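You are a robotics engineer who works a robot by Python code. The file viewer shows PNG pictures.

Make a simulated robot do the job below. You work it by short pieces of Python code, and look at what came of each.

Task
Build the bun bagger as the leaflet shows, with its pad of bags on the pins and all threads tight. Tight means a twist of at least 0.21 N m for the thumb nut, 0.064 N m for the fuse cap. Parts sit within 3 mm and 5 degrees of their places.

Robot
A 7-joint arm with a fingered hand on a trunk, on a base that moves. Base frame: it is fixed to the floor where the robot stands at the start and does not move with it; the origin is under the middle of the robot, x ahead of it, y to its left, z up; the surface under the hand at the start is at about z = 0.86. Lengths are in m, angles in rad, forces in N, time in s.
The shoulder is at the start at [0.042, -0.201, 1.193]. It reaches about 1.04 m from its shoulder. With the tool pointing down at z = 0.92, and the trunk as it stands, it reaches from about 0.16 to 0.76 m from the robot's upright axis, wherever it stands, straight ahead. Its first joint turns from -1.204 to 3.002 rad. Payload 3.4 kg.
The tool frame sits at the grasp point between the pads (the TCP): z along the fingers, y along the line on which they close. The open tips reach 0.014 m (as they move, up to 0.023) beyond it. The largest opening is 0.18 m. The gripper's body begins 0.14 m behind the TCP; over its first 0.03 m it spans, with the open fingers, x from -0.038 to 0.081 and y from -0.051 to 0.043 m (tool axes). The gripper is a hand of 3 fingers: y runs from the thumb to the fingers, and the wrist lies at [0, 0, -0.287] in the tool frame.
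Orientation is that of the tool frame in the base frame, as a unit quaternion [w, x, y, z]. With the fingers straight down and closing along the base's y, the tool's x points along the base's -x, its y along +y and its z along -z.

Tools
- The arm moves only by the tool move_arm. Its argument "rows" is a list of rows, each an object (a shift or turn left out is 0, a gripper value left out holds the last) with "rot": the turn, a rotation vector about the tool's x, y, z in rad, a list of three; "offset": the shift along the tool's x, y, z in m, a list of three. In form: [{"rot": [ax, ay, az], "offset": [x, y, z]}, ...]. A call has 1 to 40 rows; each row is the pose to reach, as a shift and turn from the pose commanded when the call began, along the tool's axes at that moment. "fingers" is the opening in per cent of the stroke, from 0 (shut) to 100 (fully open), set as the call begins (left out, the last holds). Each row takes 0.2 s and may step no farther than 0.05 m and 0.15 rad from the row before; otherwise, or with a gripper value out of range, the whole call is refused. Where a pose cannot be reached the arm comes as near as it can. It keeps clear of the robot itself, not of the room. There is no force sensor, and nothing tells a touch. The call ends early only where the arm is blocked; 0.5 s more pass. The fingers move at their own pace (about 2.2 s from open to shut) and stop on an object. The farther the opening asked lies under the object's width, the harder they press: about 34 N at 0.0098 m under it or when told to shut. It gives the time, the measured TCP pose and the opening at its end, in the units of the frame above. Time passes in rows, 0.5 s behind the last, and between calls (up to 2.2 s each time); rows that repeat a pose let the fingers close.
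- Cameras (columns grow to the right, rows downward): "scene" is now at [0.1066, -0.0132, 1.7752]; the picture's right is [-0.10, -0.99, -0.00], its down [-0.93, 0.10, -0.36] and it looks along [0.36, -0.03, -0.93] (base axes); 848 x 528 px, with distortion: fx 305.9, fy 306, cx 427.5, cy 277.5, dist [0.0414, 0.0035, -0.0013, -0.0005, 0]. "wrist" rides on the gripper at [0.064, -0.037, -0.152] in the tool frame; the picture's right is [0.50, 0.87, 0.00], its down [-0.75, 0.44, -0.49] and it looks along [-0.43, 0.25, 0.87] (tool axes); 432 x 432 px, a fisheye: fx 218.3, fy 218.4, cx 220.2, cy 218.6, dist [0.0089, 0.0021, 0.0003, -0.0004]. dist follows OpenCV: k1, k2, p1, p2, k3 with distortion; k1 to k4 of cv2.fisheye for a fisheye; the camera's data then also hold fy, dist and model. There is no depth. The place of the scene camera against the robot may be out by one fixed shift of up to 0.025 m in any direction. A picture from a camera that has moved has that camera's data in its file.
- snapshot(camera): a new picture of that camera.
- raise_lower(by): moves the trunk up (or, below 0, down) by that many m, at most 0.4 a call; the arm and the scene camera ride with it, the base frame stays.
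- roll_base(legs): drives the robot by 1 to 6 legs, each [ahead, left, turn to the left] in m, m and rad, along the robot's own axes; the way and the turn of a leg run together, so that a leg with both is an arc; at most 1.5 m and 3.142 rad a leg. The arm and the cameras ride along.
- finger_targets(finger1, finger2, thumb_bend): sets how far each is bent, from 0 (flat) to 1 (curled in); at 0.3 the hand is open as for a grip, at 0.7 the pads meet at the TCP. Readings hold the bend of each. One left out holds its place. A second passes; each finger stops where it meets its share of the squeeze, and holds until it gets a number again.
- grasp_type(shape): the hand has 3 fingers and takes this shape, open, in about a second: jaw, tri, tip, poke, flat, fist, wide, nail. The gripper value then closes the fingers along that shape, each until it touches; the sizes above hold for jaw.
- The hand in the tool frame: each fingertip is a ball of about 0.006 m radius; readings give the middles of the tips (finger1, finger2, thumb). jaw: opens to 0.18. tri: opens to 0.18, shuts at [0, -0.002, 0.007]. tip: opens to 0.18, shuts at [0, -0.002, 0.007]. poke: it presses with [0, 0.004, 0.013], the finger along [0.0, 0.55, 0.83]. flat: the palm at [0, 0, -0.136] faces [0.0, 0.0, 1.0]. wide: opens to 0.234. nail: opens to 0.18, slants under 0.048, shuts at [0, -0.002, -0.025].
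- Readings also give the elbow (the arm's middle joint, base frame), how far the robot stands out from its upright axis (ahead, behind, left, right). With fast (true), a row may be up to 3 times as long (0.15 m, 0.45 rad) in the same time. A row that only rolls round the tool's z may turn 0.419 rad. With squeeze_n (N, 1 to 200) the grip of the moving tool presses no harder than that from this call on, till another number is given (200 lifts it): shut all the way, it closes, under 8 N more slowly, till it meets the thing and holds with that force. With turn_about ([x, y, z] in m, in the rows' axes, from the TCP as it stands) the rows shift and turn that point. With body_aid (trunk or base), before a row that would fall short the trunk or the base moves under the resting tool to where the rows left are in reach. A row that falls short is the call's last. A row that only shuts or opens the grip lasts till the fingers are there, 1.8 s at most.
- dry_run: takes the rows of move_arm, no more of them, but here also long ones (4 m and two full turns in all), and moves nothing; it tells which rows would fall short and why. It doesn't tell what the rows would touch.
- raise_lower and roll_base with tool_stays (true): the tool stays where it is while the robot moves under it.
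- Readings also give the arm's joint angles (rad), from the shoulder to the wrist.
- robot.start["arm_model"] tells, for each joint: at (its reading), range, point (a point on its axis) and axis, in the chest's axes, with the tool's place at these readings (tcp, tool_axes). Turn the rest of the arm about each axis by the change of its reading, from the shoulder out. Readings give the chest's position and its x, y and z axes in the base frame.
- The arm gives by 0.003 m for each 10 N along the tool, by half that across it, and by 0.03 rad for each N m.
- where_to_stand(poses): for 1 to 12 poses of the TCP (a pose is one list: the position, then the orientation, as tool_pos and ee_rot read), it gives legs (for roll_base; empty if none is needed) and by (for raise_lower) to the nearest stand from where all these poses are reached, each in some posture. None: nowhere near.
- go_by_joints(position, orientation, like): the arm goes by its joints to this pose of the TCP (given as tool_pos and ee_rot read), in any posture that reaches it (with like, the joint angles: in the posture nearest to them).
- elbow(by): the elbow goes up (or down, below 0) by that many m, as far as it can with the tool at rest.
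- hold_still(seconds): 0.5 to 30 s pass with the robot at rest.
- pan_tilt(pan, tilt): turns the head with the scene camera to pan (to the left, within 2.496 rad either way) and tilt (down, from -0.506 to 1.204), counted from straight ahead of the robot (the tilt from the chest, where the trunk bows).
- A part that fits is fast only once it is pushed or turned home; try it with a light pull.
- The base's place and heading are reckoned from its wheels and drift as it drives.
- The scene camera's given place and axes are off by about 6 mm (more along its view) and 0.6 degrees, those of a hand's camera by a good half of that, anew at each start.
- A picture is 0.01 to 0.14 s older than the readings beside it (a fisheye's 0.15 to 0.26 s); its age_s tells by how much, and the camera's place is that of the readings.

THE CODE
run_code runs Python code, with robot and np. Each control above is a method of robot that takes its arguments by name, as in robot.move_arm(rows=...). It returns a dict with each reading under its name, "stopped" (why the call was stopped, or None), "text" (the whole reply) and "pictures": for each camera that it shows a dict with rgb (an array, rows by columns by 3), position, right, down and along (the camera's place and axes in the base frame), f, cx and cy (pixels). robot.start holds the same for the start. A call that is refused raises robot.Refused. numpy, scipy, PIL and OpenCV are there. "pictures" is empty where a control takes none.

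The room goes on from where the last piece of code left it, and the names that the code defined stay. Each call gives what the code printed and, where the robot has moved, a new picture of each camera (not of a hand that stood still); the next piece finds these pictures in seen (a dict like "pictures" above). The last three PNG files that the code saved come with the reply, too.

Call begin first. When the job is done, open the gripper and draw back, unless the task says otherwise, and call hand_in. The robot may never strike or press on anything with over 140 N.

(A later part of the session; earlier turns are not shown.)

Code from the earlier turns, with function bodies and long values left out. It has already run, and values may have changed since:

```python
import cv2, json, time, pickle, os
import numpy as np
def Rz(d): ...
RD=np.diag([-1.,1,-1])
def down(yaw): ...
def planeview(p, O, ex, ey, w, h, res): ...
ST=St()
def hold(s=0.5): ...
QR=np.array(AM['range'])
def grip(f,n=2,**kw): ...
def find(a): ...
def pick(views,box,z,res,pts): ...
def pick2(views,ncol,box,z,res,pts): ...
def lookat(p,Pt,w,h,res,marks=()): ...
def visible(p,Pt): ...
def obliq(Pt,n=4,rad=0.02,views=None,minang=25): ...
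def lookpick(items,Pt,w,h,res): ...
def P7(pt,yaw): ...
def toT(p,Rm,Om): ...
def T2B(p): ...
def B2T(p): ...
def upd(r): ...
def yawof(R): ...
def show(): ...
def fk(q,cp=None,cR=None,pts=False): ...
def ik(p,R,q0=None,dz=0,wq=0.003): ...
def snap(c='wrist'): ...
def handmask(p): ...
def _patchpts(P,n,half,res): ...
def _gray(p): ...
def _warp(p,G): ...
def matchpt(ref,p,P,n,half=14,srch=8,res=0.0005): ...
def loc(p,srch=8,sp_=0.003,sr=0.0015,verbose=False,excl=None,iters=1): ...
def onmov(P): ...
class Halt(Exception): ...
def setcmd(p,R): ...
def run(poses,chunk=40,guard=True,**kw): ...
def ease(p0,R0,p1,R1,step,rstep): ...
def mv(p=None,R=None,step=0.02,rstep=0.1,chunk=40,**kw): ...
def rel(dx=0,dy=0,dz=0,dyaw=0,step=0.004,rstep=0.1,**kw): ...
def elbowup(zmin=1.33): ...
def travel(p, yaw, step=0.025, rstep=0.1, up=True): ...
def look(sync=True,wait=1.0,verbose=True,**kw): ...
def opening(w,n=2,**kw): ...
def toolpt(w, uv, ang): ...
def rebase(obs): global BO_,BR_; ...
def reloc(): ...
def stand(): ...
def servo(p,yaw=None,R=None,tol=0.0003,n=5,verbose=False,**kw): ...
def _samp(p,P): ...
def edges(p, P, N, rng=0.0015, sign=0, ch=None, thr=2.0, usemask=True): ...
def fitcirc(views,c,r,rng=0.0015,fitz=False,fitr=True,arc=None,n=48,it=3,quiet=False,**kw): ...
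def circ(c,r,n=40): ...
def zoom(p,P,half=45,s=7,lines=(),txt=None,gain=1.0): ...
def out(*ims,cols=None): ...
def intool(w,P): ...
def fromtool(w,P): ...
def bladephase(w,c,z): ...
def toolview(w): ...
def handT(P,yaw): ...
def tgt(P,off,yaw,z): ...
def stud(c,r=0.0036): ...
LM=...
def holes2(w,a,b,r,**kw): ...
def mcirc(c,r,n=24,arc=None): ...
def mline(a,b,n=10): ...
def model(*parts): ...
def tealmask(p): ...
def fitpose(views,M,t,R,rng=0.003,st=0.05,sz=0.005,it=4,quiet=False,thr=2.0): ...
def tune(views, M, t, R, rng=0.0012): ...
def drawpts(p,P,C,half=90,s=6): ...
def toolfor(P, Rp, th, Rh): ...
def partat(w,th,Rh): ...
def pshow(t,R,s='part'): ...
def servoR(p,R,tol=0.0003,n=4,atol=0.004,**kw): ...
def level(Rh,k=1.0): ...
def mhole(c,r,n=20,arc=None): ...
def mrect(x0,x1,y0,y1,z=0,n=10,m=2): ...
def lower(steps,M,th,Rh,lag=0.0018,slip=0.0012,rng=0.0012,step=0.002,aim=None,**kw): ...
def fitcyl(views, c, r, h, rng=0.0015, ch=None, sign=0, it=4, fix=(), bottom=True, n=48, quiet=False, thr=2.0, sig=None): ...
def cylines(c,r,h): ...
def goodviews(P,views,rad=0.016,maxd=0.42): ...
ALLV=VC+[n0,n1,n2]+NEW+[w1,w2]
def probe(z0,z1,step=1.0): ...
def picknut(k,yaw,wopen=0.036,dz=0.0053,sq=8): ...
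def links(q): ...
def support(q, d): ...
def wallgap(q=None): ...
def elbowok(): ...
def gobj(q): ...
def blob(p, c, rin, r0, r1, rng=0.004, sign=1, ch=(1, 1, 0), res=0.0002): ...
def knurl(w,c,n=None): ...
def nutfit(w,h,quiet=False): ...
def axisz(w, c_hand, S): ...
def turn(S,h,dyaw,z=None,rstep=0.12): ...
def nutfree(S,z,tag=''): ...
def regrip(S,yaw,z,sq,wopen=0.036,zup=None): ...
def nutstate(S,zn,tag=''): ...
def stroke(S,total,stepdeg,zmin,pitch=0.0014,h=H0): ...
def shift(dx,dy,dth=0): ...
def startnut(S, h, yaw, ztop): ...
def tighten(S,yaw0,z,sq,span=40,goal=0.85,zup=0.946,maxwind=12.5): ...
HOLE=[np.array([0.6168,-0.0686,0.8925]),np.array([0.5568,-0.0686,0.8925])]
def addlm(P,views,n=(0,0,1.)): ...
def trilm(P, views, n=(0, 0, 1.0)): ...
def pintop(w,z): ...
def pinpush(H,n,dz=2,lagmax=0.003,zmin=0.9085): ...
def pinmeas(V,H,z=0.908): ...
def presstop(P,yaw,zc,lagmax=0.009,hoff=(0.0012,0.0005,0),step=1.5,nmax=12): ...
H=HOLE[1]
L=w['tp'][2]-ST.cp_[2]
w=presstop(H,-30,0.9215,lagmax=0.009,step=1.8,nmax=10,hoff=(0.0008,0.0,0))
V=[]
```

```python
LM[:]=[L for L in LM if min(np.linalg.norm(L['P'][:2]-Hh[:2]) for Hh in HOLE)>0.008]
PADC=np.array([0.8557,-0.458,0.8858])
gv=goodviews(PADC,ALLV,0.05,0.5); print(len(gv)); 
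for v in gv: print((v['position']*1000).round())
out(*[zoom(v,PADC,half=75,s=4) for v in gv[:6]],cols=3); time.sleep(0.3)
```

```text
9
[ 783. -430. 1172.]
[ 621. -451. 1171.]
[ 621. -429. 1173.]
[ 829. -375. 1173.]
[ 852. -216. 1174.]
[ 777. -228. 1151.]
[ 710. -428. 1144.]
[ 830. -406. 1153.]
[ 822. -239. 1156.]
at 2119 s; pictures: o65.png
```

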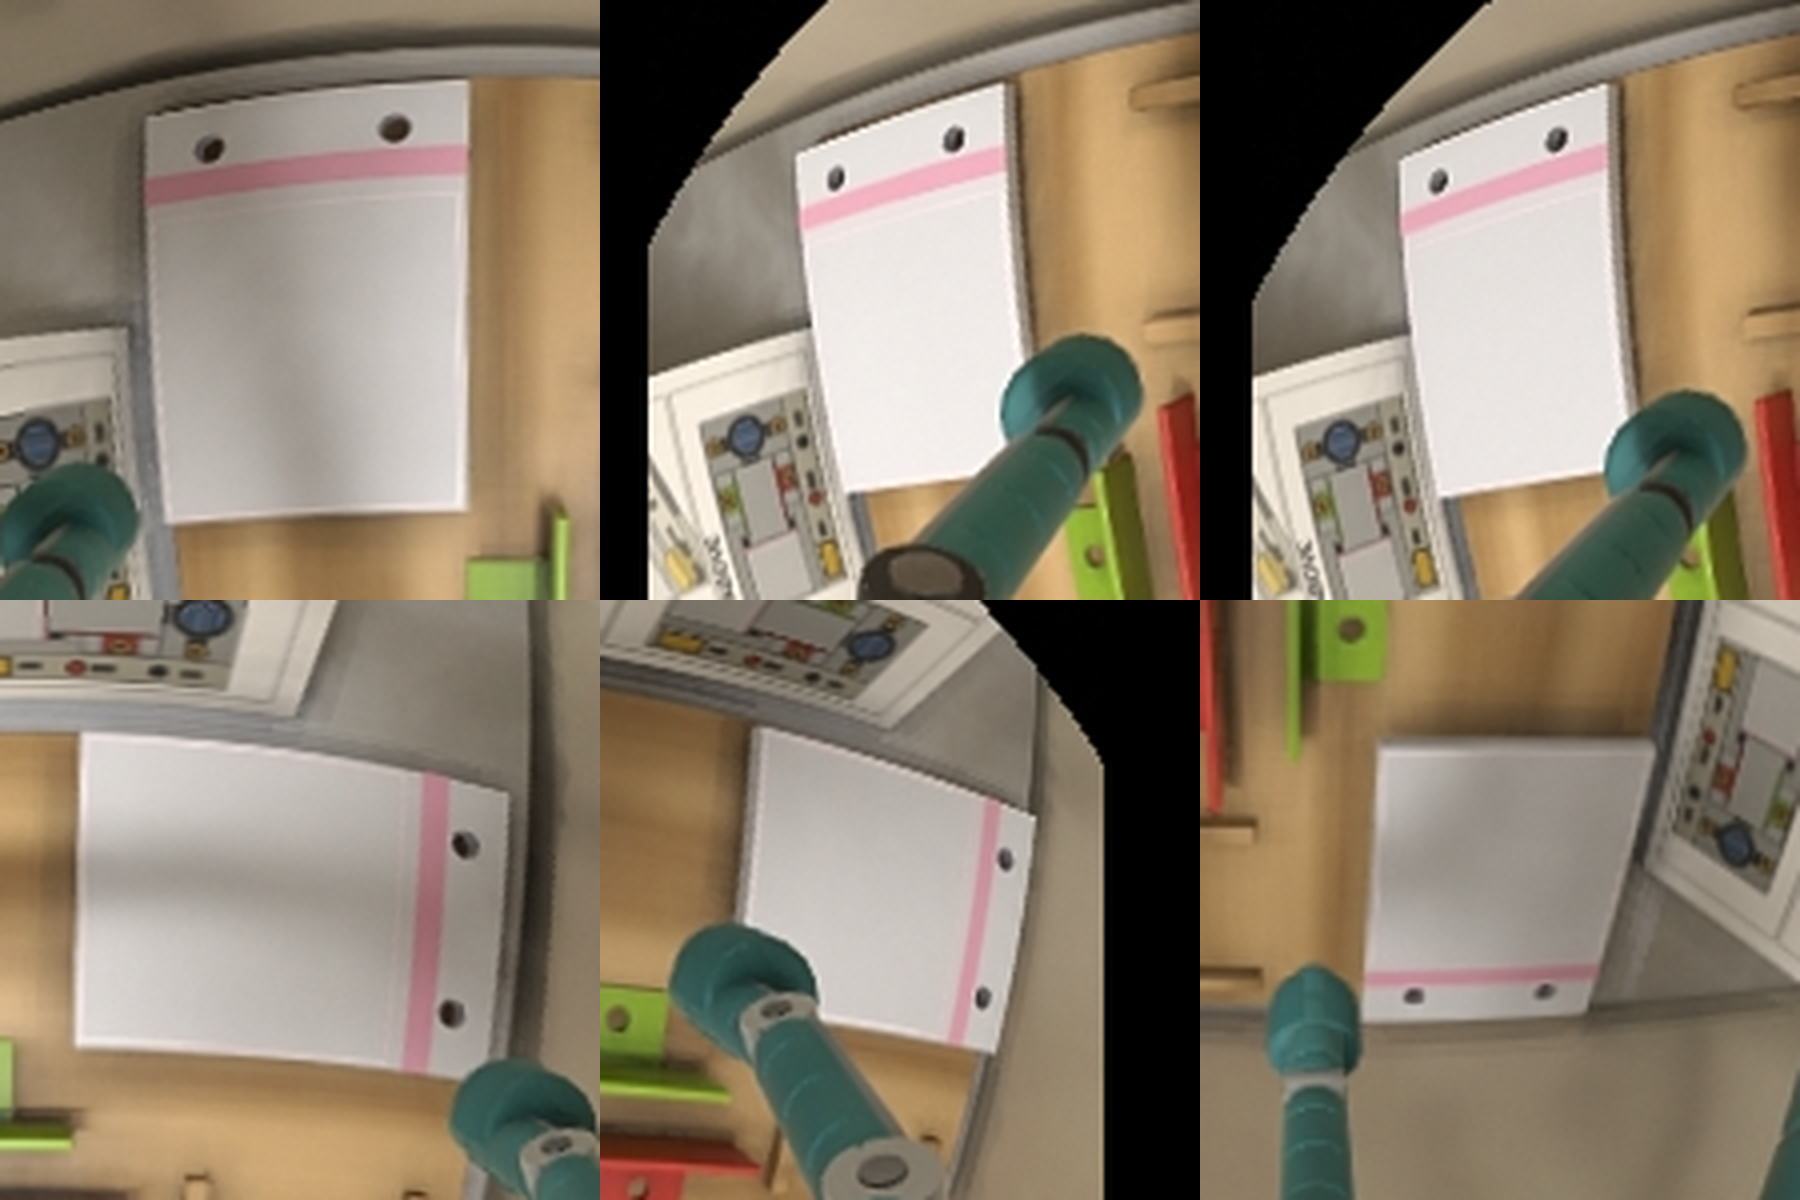

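```python
print(QR.round(2)); show(); stand()
def iktest(p,yaw,dx,dy,dz,q0=None,R=None):
    R=down(yaw) if R is None else R; pp=np.array(p)-[dx,dy,dz]; q=ST.q.copy() if q0 is None else np.array(q0,float); q[6]=-np.radians(yaw+70) if q0 is None else q[6]
    q,e=ik(pp,R,q); q,e=ik(pp,R,q); J,A=links(q); g=wallgap(q)
    return q,e,J[3]+[dx,dy,dz],(round(g[0]+dy,3),g[1])
for dx,dz in ((0.06,0),(0.06,-0.1),(0.09,0),(0.09,0.045),(0.09,-0.1),(0.12,0),(0.12,0.045)):
    print('dx',dx,'dz',dz)
    for nm,p,yaw in (('pad',[0.856,-0.448,0.889],-180),('place',[0.587,-0.003,0.905],-180),('placeup',[0.587,-0.003,0.96],-180),('tray',[0.836,-0.215,0.886],-180),('trayT',[0.587,-0.144,0.92],-180)):
        q,e,el,g=iktest(p,yaw,dx,0,dz); print('  ',nm,'err %.1f'%(e*1000),q.round(2),el.round(3),g)
```

```text
[[-1.15  2.97]
 [-0.4   2.57]
 [-2.57  2.57]
 [ 0.03  2.51]
 [-2.86  2.86]
 [-2.01  2.01]
 [-3.    3.  ]]
p [589.9 -60.7 944.5] yaw 60.0 z [ 0.  0. -1.] w 0.1083 q [ 1.    1.3  -1.4   2.22  1.22 -1.37 -1.39] elb [ 0.379 -0.35   1.316] trunk [-0.492, 0.05] t 2119.4
stand [0.094 0.154] 15.7 shoulder [ 0.168 -0.036  1.386]
dx 0.06 dz 0
   pad err 18.6 [ 1.13  0.9  -1.33  0.35  1.57 -1.24  1.28] [ 0.538 -0.24   1.28 ] (np.float64(0.062), 'wrist')
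   place err 0.0 [ 0.76  1.19 -1.31  2.32  1.01 -1.41  2.99] [ 0.443 -0.333  1.265] (np.float64(0.154), 'elbow')
   placeup err 0.0 [ 0.75  1.21 -1.15  2.41  1.13 -1.53  2.99] [ 0.44  -0.339  1.275] (np.float64(0.149), 'elbow')
   tray err 0.0 [ 1.02  1.07 -1.32  1.31  1.38 -1.28  2.09] [ 0.493 -0.296  1.281] (np.float64(0.192), 'elbow')
   trayT err 0.0 [ 0.9   1.54 -1.49  2.31  1.13 -1.16  2.71] [ 0.366 -0.396  1.361] (np.float64(0.088), 'elbow')
dx 0.06 dz -0.1
   pad err 3.3 [ 1.33  0.93 -1.39  0.35  1.54 -1.42  1.26] [ 0.547 -0.246  1.229] (np.float64(0.051), 'wrist')
   place err 0.0 [ 0.71  1.2  -0.96  2.45  1.23 -1.65  2.99] [ 0.439 -0.339  1.174] (np.float64(0.145), 'elbow')
   placeup err 0.0 [ 0.57  1.1  -0.59  2.49  1.35 -1.9   2.99] [ 0.44  -0.323  1.138] (np.float64(0.154), 'elbow')
   tray err 0.0 [ 1.15  1.16 -1.27  1.45  1.41 -1.46  2.12] [ 0.485 -0.316  1.218] (np.float64(0.17), 'elbow')
   trayT err 0.0 [ 1.07  1.64 -1.36  2.43  1.37 -1.36  2.66] [ 0.34  -0.405  1.289] (np.float64(0.08), 'elbow')
dx 0.09 dz 0
   pad err 0.9 [ 1.1   0.92 -1.25  0.36  1.53 -1.28  1.25] [ 0.562 -0.248  1.277] (np.float64(0.049), 'wrist')
   place err 0.0 [ 0.47  1.16 -1.05  2.4   0.93 -1.51  2.99] [ 0.443 -0.339  1.233] (np.float64(0.149), 'elbow')
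   placeup err 0.0 [ 0.43  1.16 -0.84  2.49  1.05 -1.65  2.99] [ 0.441 -0.34   1.234] (np.float64(0.143), 'elbow')
   tray err 0.0 [ 0.99  1.16 -1.33  1.46  1.37 -1.25  2.16] [ 0.502 -0.319  1.29 ] (np.float64(0.171), 'elbow')
   trayT err 0.0 [ 0.89  1.59 -1.54  2.39  1.07 -1.14  2.76] [ 0.381 -0.401  1.371] (np.float64(0.081), 'elbow')
dx 0.09 dz 0.045
   pad err 11.1 [ 1.03  0.89 -1.26  0.35  1.57 -1.19  1.26] [ 0.558 -0.242  1.302] (np.float64(0.057), 'wrist')
   place err 0.0 [ 0.49  1.14 -1.18  2.31  0.85 -1.41  2.99] [ 0.446 -0.333  1.27 ] (np.float64(0.156), 'elbow')
   placeup err 0.0 [ 0.47  1.17 -1.01  2.42  0.95 -1.53  2.99] [ 0.443 -0.339  1.28 ] (np.float64(0.148), 'elbow')
   tray err 0.0 [ 0.94  1.1  -1.35  1.37  1.35 -1.18  2.13] [ 0.509 -0.306  1.316] (np.float64(0.183), 'elbow')
   trayT err 0.0 [ 0.8   1.53 -1.56  2.31  0.98 -1.06  2.79] [ 0.396 -0.395  1.396] (np.float64(0.087), 'elbow')
dx 0.09 dz -0.1
   pad err 0.0 [ 1.17  1.16 -1.24  0.82  1.48 -1.44  1.48] [ 0.515 -0.318  1.225] (np.float64(0.056), 'wrist')
   place err 7.5 [ 0.25  0.93 -0.43  2.5   1.11 -2.    2.91] [ 0.425 -0.3    1.059] (np.float64(0.174), 'elbow')
   placeup err 18.6 [ 0.47  1.03 -0.47  2.5   1.36 -2.    2.99] [ 0.463 -0.311  1.109] (np.float64(0.163), 'elbow')
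   tray err 0.0 [ 1.12  1.24 -1.28  1.59  1.42 -1.44  2.18] [ 0.492 -0.337  1.226] (np.float64(0.151), 'elbow')
   trayT err 2.2 [ 1.12  1.7  -1.44  2.5   1.35 -1.34  2.68] [ 0.351 -0.411  1.296] (np.float64(0.075), 'elbow')
dx 0.12 dz 0
   pad err 0.0 [ 0.96  1.16 -1.24  0.84  1.55 -1.24  1.49] [ 0.529 -0.322  1.291] (np.float64(0.056), 'hand')
   place err 0.0 [ 0.25  1.12 -0.86  2.47  0.86 -1.59  2.99] [ 0.444 -0.341  1.208] (np.float64(0.144), 'elbow')
   placeup err 12.6 [ 0.06  0.83 -0.41  2.5   0.89 -2.    2.82] [ 0.408 -0.287  1.118] (np.float64(0.187), 'elbow')
   tray err 0.0 [ 0.96  1.23 -1.35  1.59  1.36 -1.22  2.22] [ 0.513 -0.338  1.301] (np.float64(0.15), 'elbow')
   trayT err 0.0 [ 0.87  1.64 -1.59  2.46  1.   -1.11  2.81] [ 0.397 -0.406  1.381] (np.float64(0.076), 'elbow')
dx 0.12 dz 0.045
   pad err 0.0 [ 0.92  1.05 -1.21  0.65  1.55 -1.2   1.39] [ 0.548 -0.293  1.307] (np.float64(0.053), 'wrist')
   place err 0.0 [ 0.28  1.12 -1.01  2.38  0.77 -1.48  2.99] [ 0.447 -0.337  1.249] (np.float64(0.151), 'elbow')
   placeup err 0.0 [ 0.24  1.12 -0.83  2.49  0.88 -1.61  2.99] [ 0.444 -0.341  1.253] (np.float64(0.143), 'elbow')
   tray err 0.0 [ 0.91  1.18 -1.37  1.51  1.33 -1.15  2.2 ] [ 0.52  -0.326  1.326] (np.float64(0.161), 'elbow')
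   trayT err 0.0 [ 0.78  1.57 -1.62  2.38  0.9  -1.03  2.85] [ 0.414 -0.4    1.406] (np.float64(0.081), 'elbow')
at 2119 s; pictures: none, as the robot has not moved
```

```python
opening(0.15,n=1); travel([0.59,-0.10,1.01],20); travel([0.60,-0.20,1.02],-60); w=look(); show()
q=shift(0.12,-0.02); show(); print(wallgap())
```

```text
vis [ 599.61 -199.24 1020.33] yaw -59.86 tilt [ 2.1 -4.2] n 18 | vis-cmd [-0.39  0.76  0.33] vis-cam [-1.6  0.1 -0.1] w 0.1497
p [ 600.1 -201.3 1020.2] yaw -60.0 z [ 0.002 -0.004 -1.   ] w 0.1497 q [ 0.99  1.59 -1.22  2.18  1.44 -1.38  0.35] elb [ 0.295 -0.398  1.384] trunk [-0.492, 0.05] t 2128.4
loc n=40/42 med 0.18 dp [-0.68  0.56  0.56] dr [ 0.4 -0.4  0.6] tcp [ 719.79 -214.42 1021.79]
rebase 0.037 [-0.68  0.56  0.56]
loc n=40/42 med 0.19 dp [ 0.01  0.02 -0.01] dr [ 0.4 -0.3 -0. ] tcp [ 719.8  -214.4  1021.79]
rebase -0.0 [ 0.01  0.02 -0.01]
stand [0.211 0.138] 15.8 shoulder [ 0.287 -0.054  1.385]
p [ 719.8 -216.1 1021.6] yaw -59.9 z [ 0.001 -0.006 -1.   ] w 0.1497 q [ 0.99  1.59 -1.22  2.18  1.44 -1.39  0.36] elb [ 0.417 -0.416  1.383] trunk [-0.492, 0.051] t 2146.2
(np.float64(0.06907363707113467), 'elbow')
at 2146 s; pictures: scene, wrist
```

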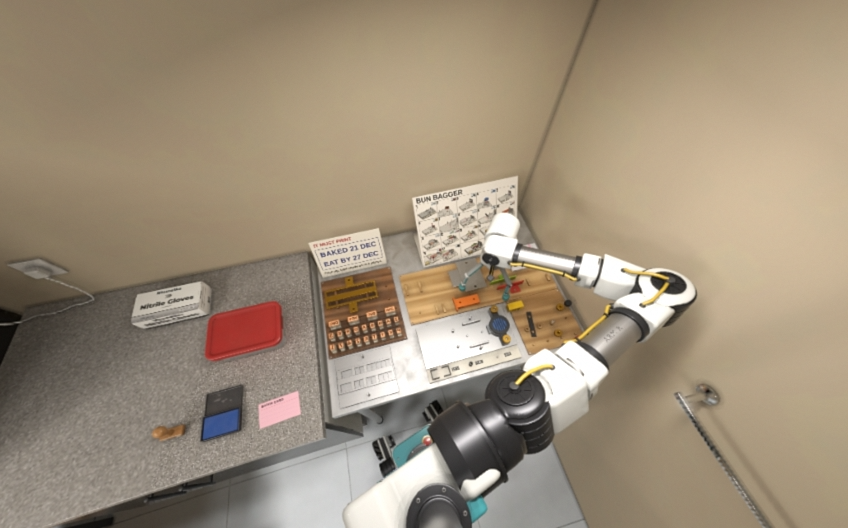

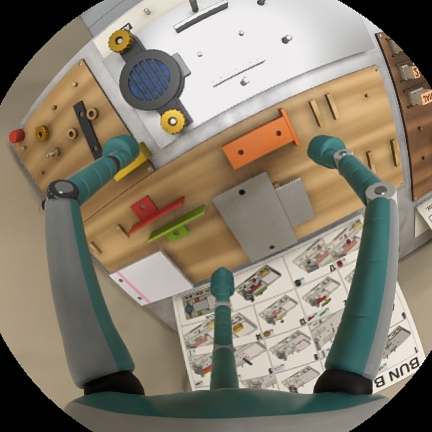

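```python
FV=[]
for p,y in (([0.724,-0.16,0.95],-60),([0.724,-0.16,0.945],60),([0.81,-0.20,0.945],60),([0.82,-0.215,0.945],-30),([0.82,-0.215,0.945],-120),([0.78,-0.35,0.945],-120),([0.77,-0.34,0.945],-30),([0.78,-0.35,0.945],60),([0.82,-0.41,0.94],0),([0.85,-0.445,0.93],-60)):
    travel(p,y); w=look(); FV.append(w)
show(); print(wallgap())
out(*[zoom(v,PADC,half=100,s=3) for v in FV[-4:]],cols=2); time.sleep(0.3)
```

```text
vis [ 724.61 -160.52  948.45] yaw -59.89 tilt [0.9 2.7] n 32 | vis-cmd [ 0.61 -0.52 -1.55] vis-cam [-1.  -0.4 -0. ] w 0.1497
vis [ 722.85 -160.86  946.56] yaw 59.96 tilt [-6.3  0.1] n 24 | vis-cmd [-1.15 -0.86  1.56] vis-cam [ 1.   0.2 -0.4] w 0.1497
vis [ 810.8  -198.29  945.73] yaw 59.95 tilt [ 3.1 -1.8] n 25 | vis-cmd [0.8  1.71 0.73] vis-cam [ 0.2 -1.  -0.3] w 0.1497
vis [ 819.1  -215.42  944.63] yaw -29.74 tilt [ 2.2 -1.4] n 29 | vis-cmd [-0.9  -0.42 -0.37] vis-cam [-0.9 -0.9 -1.3] w 0.1497
vis [ 821.3  -215.05  945.07] yaw -119.94 tilt [-3.4  1.8] n 36 | vis-cmd [ 1.3  -0.05  0.07] vis-cam [-0.9 -0.4 -0.4] w 0.1497
vis [ 778.65 -349.39  944.61] yaw -119.94 tilt [ 5.2 -0. ] n 16 | vis-cmd [-1.35  0.61 -0.39] vis-cam [-0.9  0.3  0.1] w 0.1497
vis [ 769.32 -340.05  945.43] yaw -30.34 tilt [-2.1  2.5] n 24 | vis-cmd [-0.68 -0.05  0.43] vis-cam [-0.9 -0.2 -0.5] w 0.1497
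vis [ 780.97 -351.79  944.72] yaw 59.97 tilt [-0.6 -0.7] n 25 | vis-cmd [ 0.97 -1.79 -0.28] vis-cam [-0.5 -0.  -1.3] w 0.1497
vis [ 819.35 -407.38  940.77] yaw 0.40 tilt [-0.3  1.6] n 38 | vis-cmd [-0.65  2.62  0.77] vis-cam [-1.4 -0.   0. ] w 0.1497
vis [ 849.93 -446.95  930.27] yaw -60.24 tilt [-0.7 -1.2] n 18 | vis-cmd [-0.07 -1.95  0.27] vis-cam [-0.2  0.5 -0.3] w 0.1497
p [ 850.8 -449.9  931. ] yaw -60.2 z [ 0.001 -0.003 -1.   ] w 0.1497 q [ 1.08  1.32 -1.36  1.13  1.57 -1.28 -0.44] elb [ 0.498 -0.369  1.325] trunk [-0.486, 0.057] t 2195.6
(np.float64(0.057004992130735455), 'hand')
at 2196 s; pictures: scene, wrist, o66.png
```

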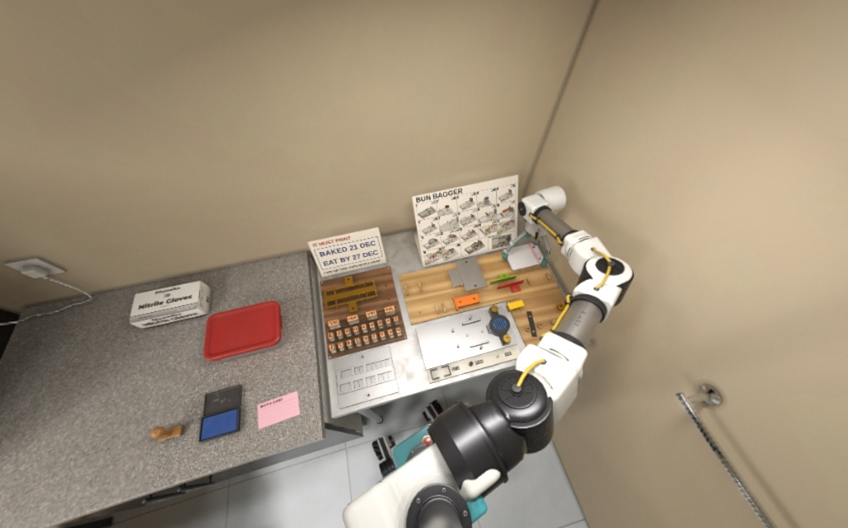

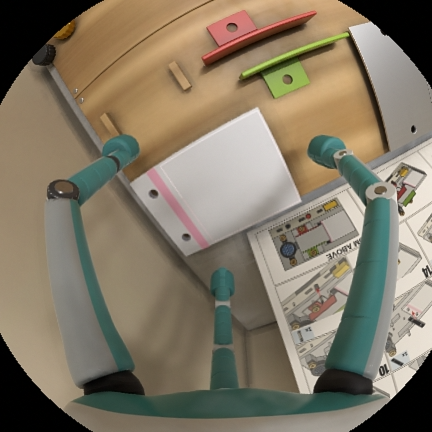

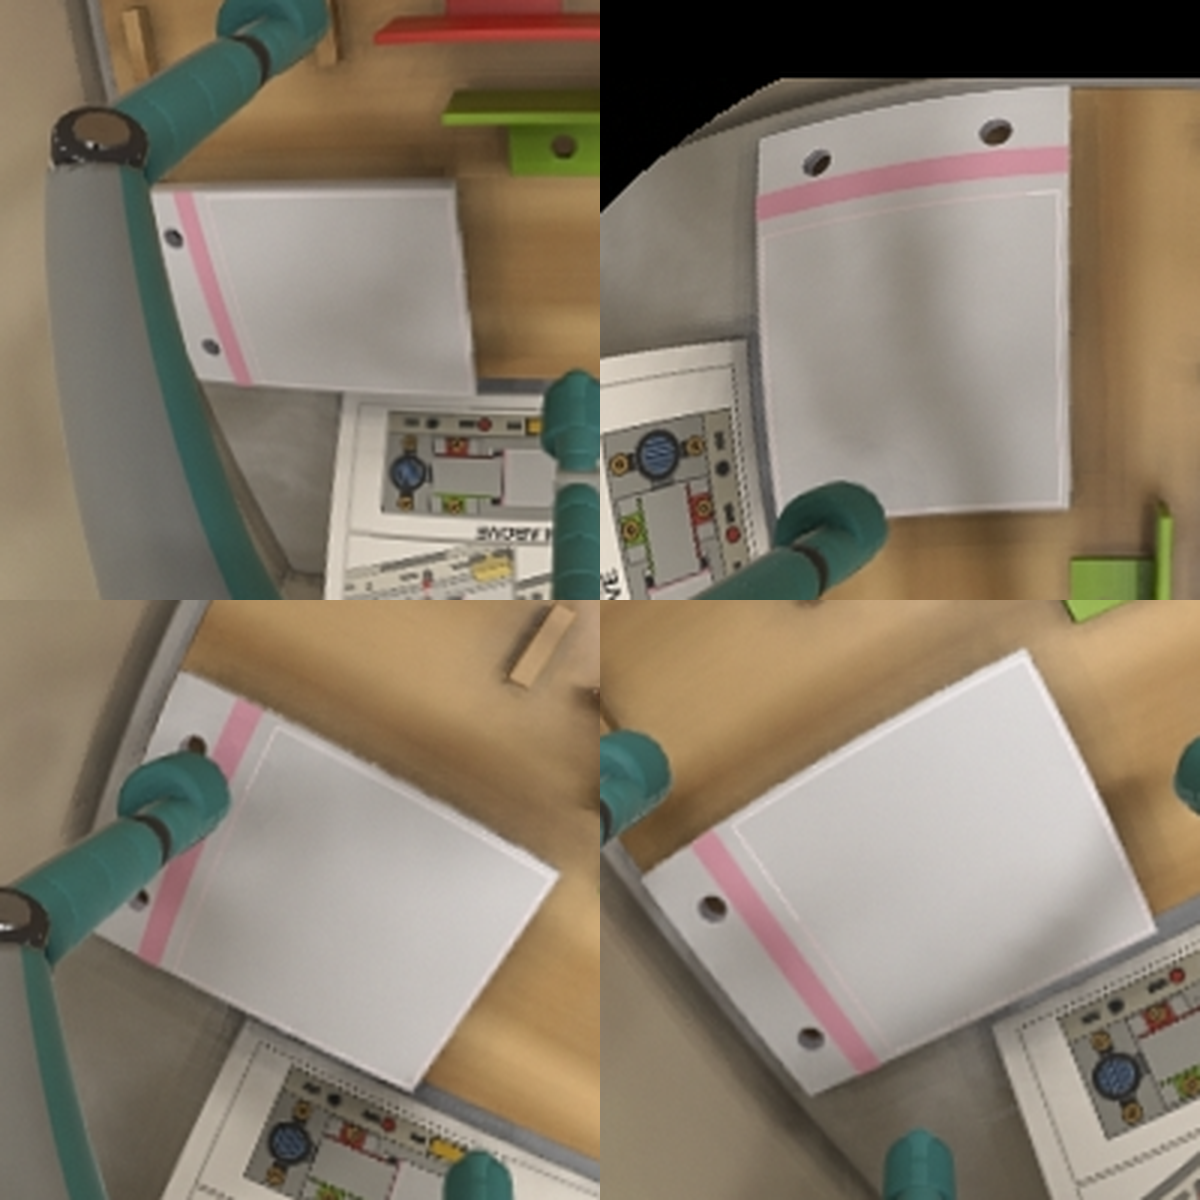

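```python
VP=[tealmask(v) for v in FV[-5:]]+[tealmask(v) for v in gv[:4]]
ca,ra=fitcirc(VP,[0.8852,-0.5141,0.8858],0.0048,fitz=True,sign=1); cb,rb=fitcirc(VP,[0.8251,-0.5136,0.8858],0.0048,fitz=True,sign=1)
PC0=(ca+cb)/2; PR0=Rz(np.degrees(np.arctan2(ca[1]-cb[1],ca[0]-cb[0]))); print(PC0,np.degrees(np.arctan2(ca[1]-cb[1],ca[0]-cb[0])))
im=[planeview(v,PC0+PR0@[0.07,0.14,0],PR0@[0,-1,0],PR0@[-1,0,0],0.17,0.14,0.00025) for v in (FV[-1],FV[-3])]
for a in im:
    for yy in range(-20,141,20): cv2.putText(a,str(yy),(int((140-yy)*4),12),0,0.4,(255,0,0),1); cv2.line(a,(int((140-yy)*4),0),(int((140-yy)*4),25),(255,0,0),1)
    for xx in range(-60,61,20): cv2.putText(a,str(xx),(0,int((70-xx)*4)),0,0.4,(255,0,0),1); cv2.line(a,(0,int((70-xx)*4)),(25,int((70-xx)*4)),(255,0,0),1)
sv=[planeview(v,PC0+PR0@[-0.0522,0.10,0.006],PR0@[0,-1,0],[0,0,-1],0.085,0.03,0.000125) for v in (FV[-4],gv[1],gv[2],gv[6])]
for a in sv:
    for zz in range(0,21,5): cv2.line(a,(0,int((6+zz)*8)),(40,int((6+zz)*8)),(255,0,0),1)
out(*im,np.vstack(sv[:2]),np.vstack(sv[2:]),cols=2); time.sleep(0.3)
```

```text
circ [ 885.01 -514.24  885.77] d 9.64 n 405 med 0.20
circ [ 825.06 -514.03  885.57] d 9.58 n 407 med 0.18
[ 0.855  -0.5141  0.8857] -0.19650173093176415
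at 2196 s; pictures: o67.png
```

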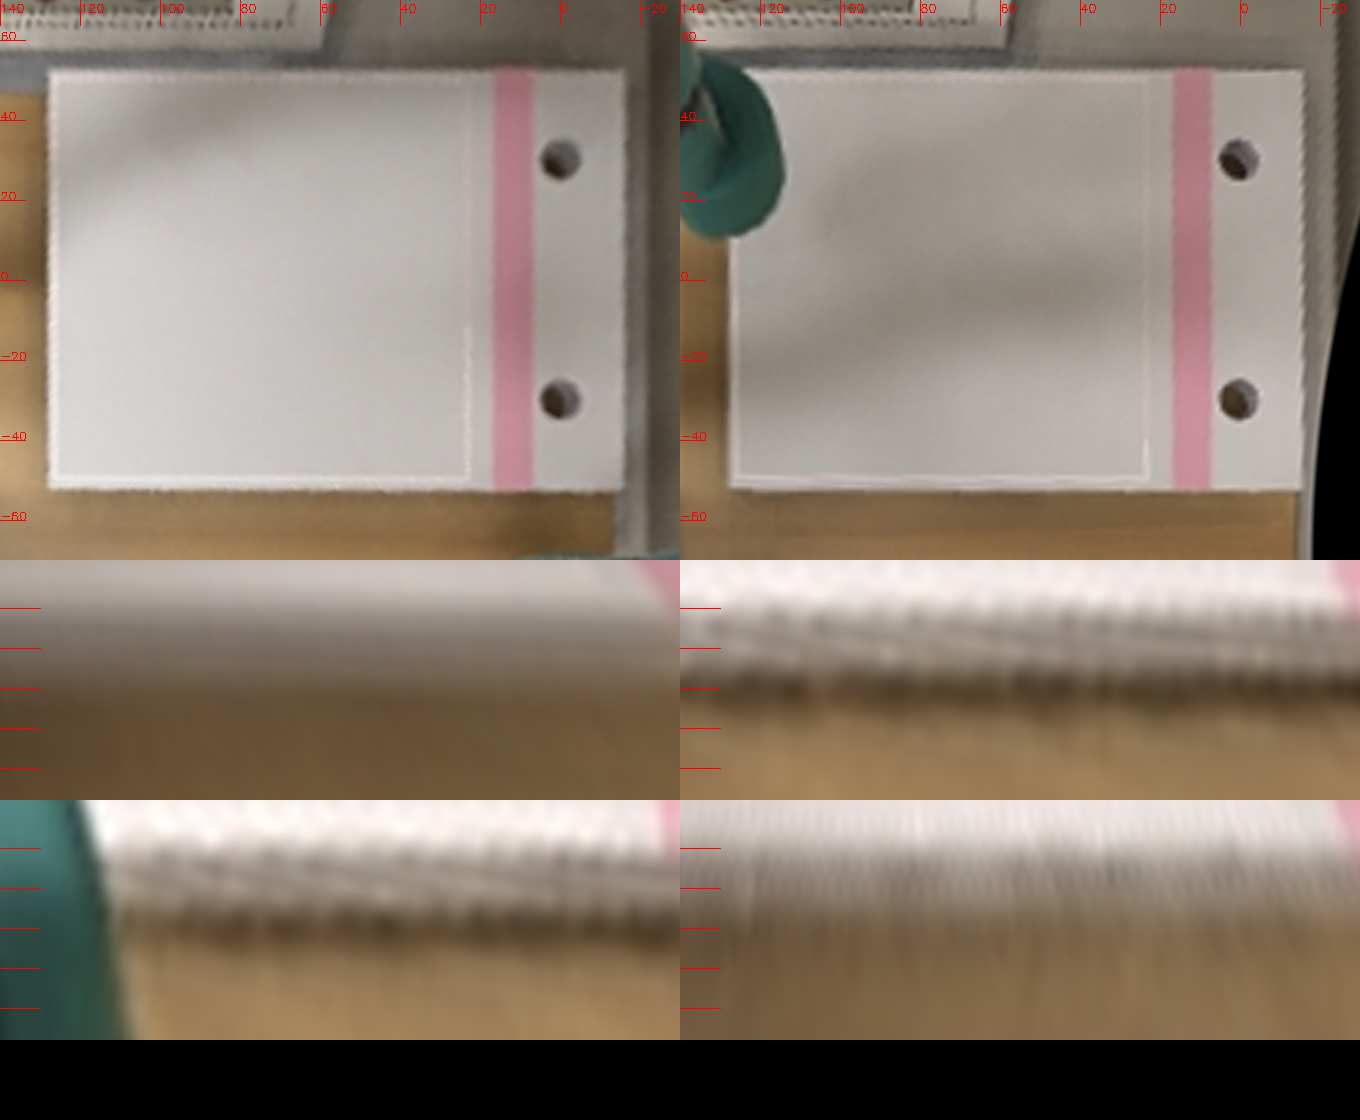

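```python
MPAD=model(mhole([30,0,0],4.8),mhole([-30,0,0],4.8),mrect(-52.5,52.5,-16,128,0,14,4),mline([48,6.8,0],[-48,6.8,0],12),mline([-48,16.7,0],[48,16.7,0],12))
KW=dict(sil=0.03)
PC0,PR0=fitpose(FV[-5:],MPAD,PC0,PR0,rng=0.002)
G=PC0+PR0@[0,0.0663,0]; yaw=-60.2; G=G-Rz(yaw)@[0.0008,0.0006,0]
opening(0.141,n=1)
w=servoR([G[0],G[1],0.906],down(yaw),tol=0.0006,n=3,atol=0.02); t,R=fitpose(w,MPAD,PC0,PR0,sz=0.0003,st=0.002,**KW)
mv([G[0],G[1],0.8895],step=0.004); w=servoR([G[0],G[1],0.8895],down(yaw),tol=0.0006,n=2,atol=0.02); t,R=fitpose(w,MPAD,PC0,PR0,sz=0.0003,st=0.002,**KW)
print(ST.tips*1000); out(drawpts(w,MPAD[0]@R.T+t,G,half=150,s=3)); time.sleep(0.3)
```

```text
pose [ 854.88 -514.17  885.81] yaw -0.26 lean(deg) [-0.07 -0.  ] n 534 med 0.19 sd [0.09 0.1  0.05] [0.06 0.05 0.1 ]
servo 1 err [-0.22 -0.41  0.03] ang [ 0.8 -0.3  1.1] n 19
pose [ 854.59 -514.34  885.84] yaw -0.36 lean(deg) [-0.07 -0.  ] n 75 med 0.11 sd [0.1  0.11 0.1 ] [0.13 0.08 0.15]
servo 2 err [-0.37 -0.15 -0.07] ang [ 0.9 -2.2  0.5] n 12
pose [ 854.71 -514.25  885.79] yaw -0.30 lean(deg) [-0.05  0.02] n 75 med 0.12 sd [0.1 0.1 0.1] [0.13 0.08 0.13]
[[ 65.4  37.4   7.6]
 [-66.7  38.3   6.4]
 [ -0.5 -76.4   7.4]]
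at 2205 s; pictures: scene, wrist, o68.png
```

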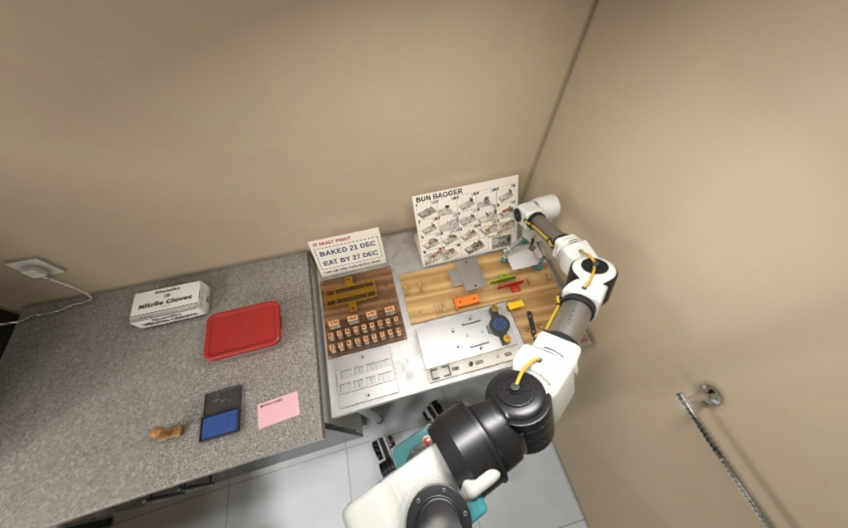

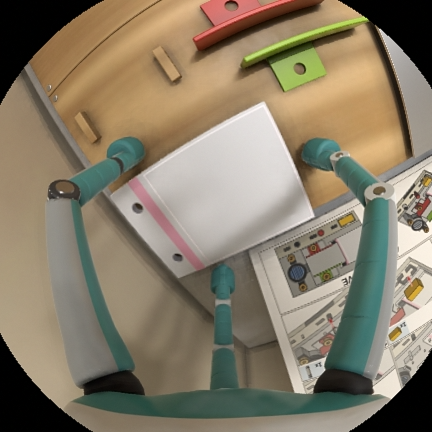

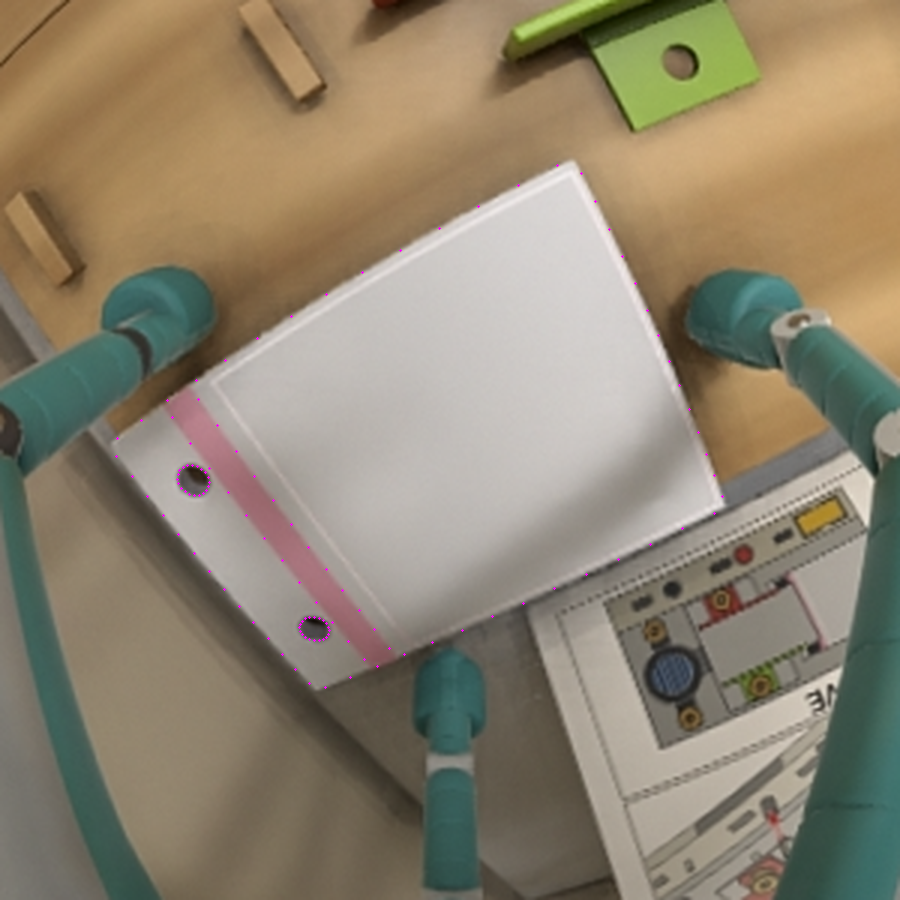

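```python
Rv=w['tR']@RD; th=Rv.T@(t-w['tp']); Rh=Rv.T@R; pshow(th,Rh,'before')
grip(0,n=1,squeeze_n=7); hold(1.5); print(ST.w); grip(0,n=1,squeeze_n=12); hold(1.0); print(ST.w,ST.tips*1000)
w=look(sync=False); th,Rh=fitpose(toolview(w),MPAD,th,Rh,rng=0.004,sz=0.001,st=0.01,**KW)
rel(dz=6,step=0.002); rel(dz=10,step=0.004); w=look(); th,Rh=fitpose(toolview(w),MPAD,th,Rh,rng=0.003,**KW); pshow(*partat(w,th,Rh)); print(ST.w)
out(drawpts(toolview(w),MPAD[0]@Rh.T+th,[0,0,0],half=150,s=3)); time.sleep(0.3)
```

```text
before [ 58.14 -33.15  -3.85] yaw 59.93 lean [-0.06 -0.17]
0.1172
0.116 [[ 55.3  32.6   7.3]
 [-55.9  32.    7.7]
 [  0.  -64.3   6.2]]
vis [ 854.62 -447.3   889.67] yaw -60.21 tilt [-1.7 -0.2] n 12 | vis-cmd [-0.    0.02  0.09] vis-cam [-0.3 -0.5  0.3] w 0.116
pose [ 60.12 -34.    -3.87] yaw 60.00 lean(deg) [-0.05 -0.08] n 71 med 0.10 sd [0.21 0.19 0.12] [0.11 0.1  0.17]
vis [ 853.85 -447.43  904.45] yaw -60.22 tilt [-0.4 -1.5] n 14 | vis-cmd [-0.77 -0.1  -1.13] vis-cam [-1.3 -1.   1.4] w 0.1157
pose [ 60.44 -34.32  -3.94] yaw 59.99 lean(deg) [-0.34  0.22] n 71 med 0.09 sd [0.23 0.21 0.13] [0.12 0.11 0.18]
part [ 854.08 -516.93  900.61] yaw -0.23 lean [0.05 0.49]
0.1157
at 2214 s; pictures: scene, wrist, o69.png
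```

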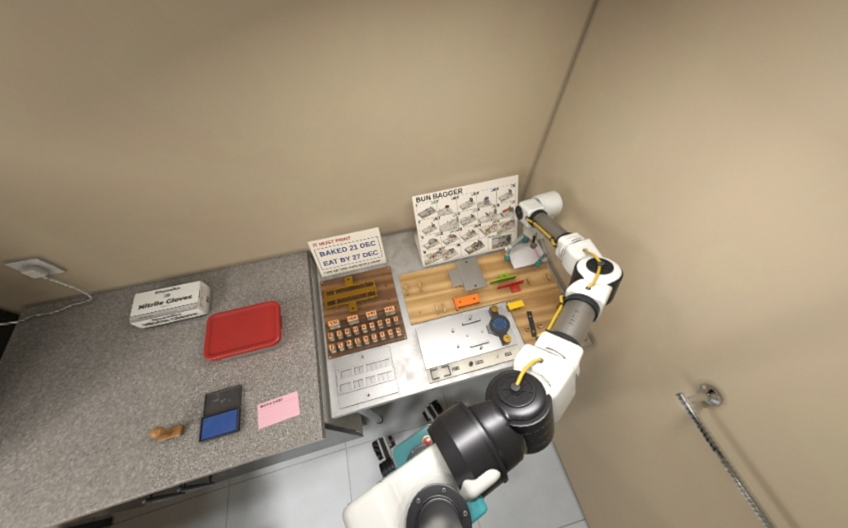

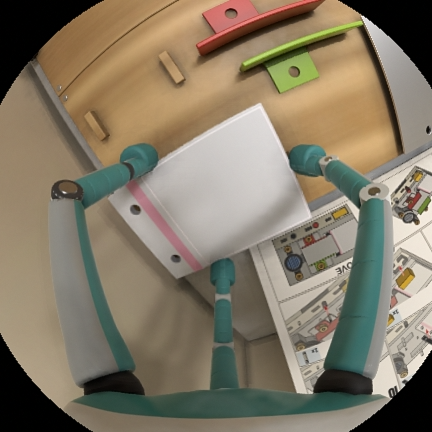

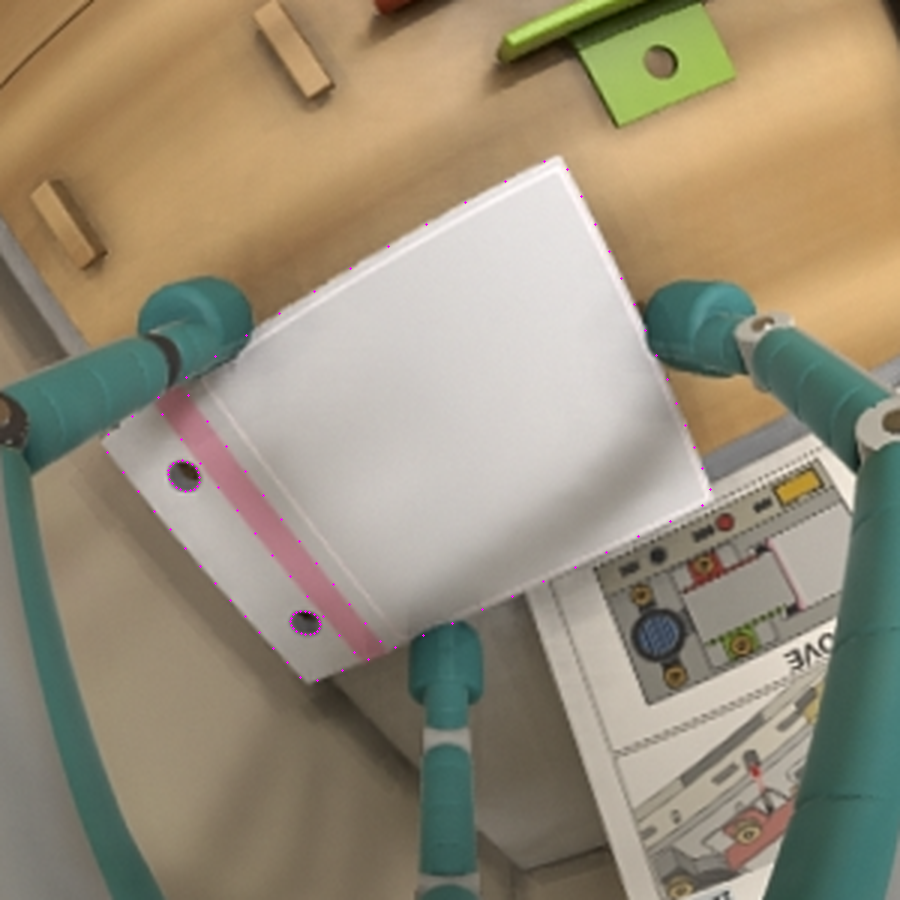

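```python
mv([0.845,-0.435,0.93],step=0.008); travel([0.82,-0.40,0.975],-60,step=0.012); travel([0.72,-0.10,0.975],-60,step=0.015); travel([0.69,-0.01,0.975],-60,step=0.015)
w=look(); th,Rh=fitpose(toolview(w),MPAD,th,Rh,rng=0.003,**KW); show()
q=shift(-0.07,0); th,Rh=fitpose(toolview(q),MPAD,th,Rh,rng=0.003,**KW); show()
```

```text
vis [692.95 -10.33 974.1 ] yaw -60.26 tilt [-0.5  0. ] n 41 | vis-cmd [ 2.95 -0.33 -0.9 ] vis-cam [ 0.7 -1.5  1.2] w 0.1156
pose [ 60.73 -34.63  -4.15] yaw 60.18 lean(deg) [-0.3  -0.34] n 65 med 0.12 sd [0.28 0.24 0.15] [0.14 0.13 0.2 ]
p [693.4 -11.7 973.9] yaw -60.2 z [-0.004 -0.002 -1.   ] w 0.1156 q [ 1.08  1.18 -1.39  2.31  1.25 -1.5   0.88] elb [ 0.534 -0.338  1.3  ] trunk [-0.486, 0.057] t 2229.6
loc n=17/22 med 0.17 dp [ 0.81 -1.53 -0.56] dr [ 3.6  5.6 -2. ] tcp [622.89 -11.45 973.95]
rebase -0.114 [ 0.81 -1.53 -0.56]
loc n=17/23 med 0.19 dp [-0.2   0.01  0.11] dr [ 2.9  3.7 -0.1] tcp [622.7  -11.44 974.06]
rebase -0.008 [-0.2   0.01  0.11]
stand [0.142 0.141] 15.8 shoulder [ 0.217 -0.054  1.38 ]
pose [ 60.48 -34.58  -3.76] yaw 59.87 lean(deg) [-0.63  0.3 ] n 69 med 0.11 sd [0.32 0.22 0.18] [0.17 0.11 0.24]
p [622.  -14.3 973.5] yaw -59.9 z [ 0.003 -0.007 -1.   ] w 0.1156 q [ 1.08  1.18 -1.39  2.31  1.24 -1.5   0.88] elb [ 0.463 -0.339  1.303] trunk [-0.486, 0.056] t 2247.2
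at 2247 s; pictures: scene, wrist
```

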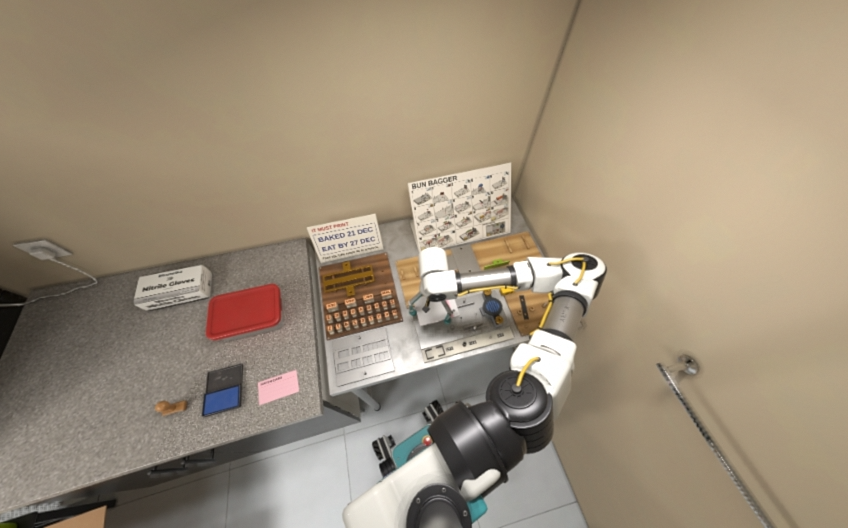

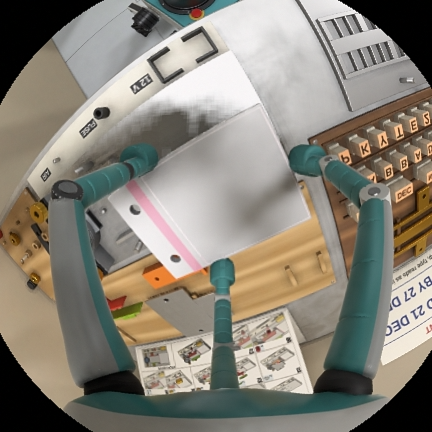

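```python
PINC=np.array([0.5868,-0.0688,0.9015]); RB=Rz(0.05)
th=np.array([0.06055,-0.0345,-0.0039]); Rh=Rz(60.0)
p,R=toolfor(PINC+[0,0.04,0.06],RB,th,Rh); mv(p,R,step=0.01); w=look()
p,R=toolfor(PINC+[0,0.035,0.022],RB,th,Rh); mv(p,R,step=0.008); w=servoR(p,R,tol=0.0005,n=2)
t2,R2=fitpose(toolview(w),MPAD,th,Rh,rng=0.002,sz=0.0003,st=0.004,**KW); pshow(*partat(w,t2,R2))
out(zoom(w,[0.587,-0.06,0.905],half=70,s=7,lines=sum([cylines(Hh+[0,0,0.0155],0.004,0.0155) for Hh in HOLE],[]))); time.sleep(0.3)
```

```text
vis [585.27  42.02 964.95] yaw -59.79 tilt [ 3.1 -2.9] n 10 | vis-cmd [-1.07  1.13 -0.45] vis-cam [-0.7  0.7  0.2] w 0.1156
servo 2 err [ 0.57  0.03 -0.13] ang [ 1.8 -0.7 -3.3] n 8
pose [ 60.74 -34.57  -4.06] yaw 60.07 lean(deg) [-0.17 -0.09] n 70 med 0.11 sd [0.18 0.16 0.13] [0.12 0.11 0.16]
part [586.49 -34.04 923.59] yaw 0.31 lean [-0.12  0.2 ]
at 2256 s; pictures: scene, wrist, o70.png
```

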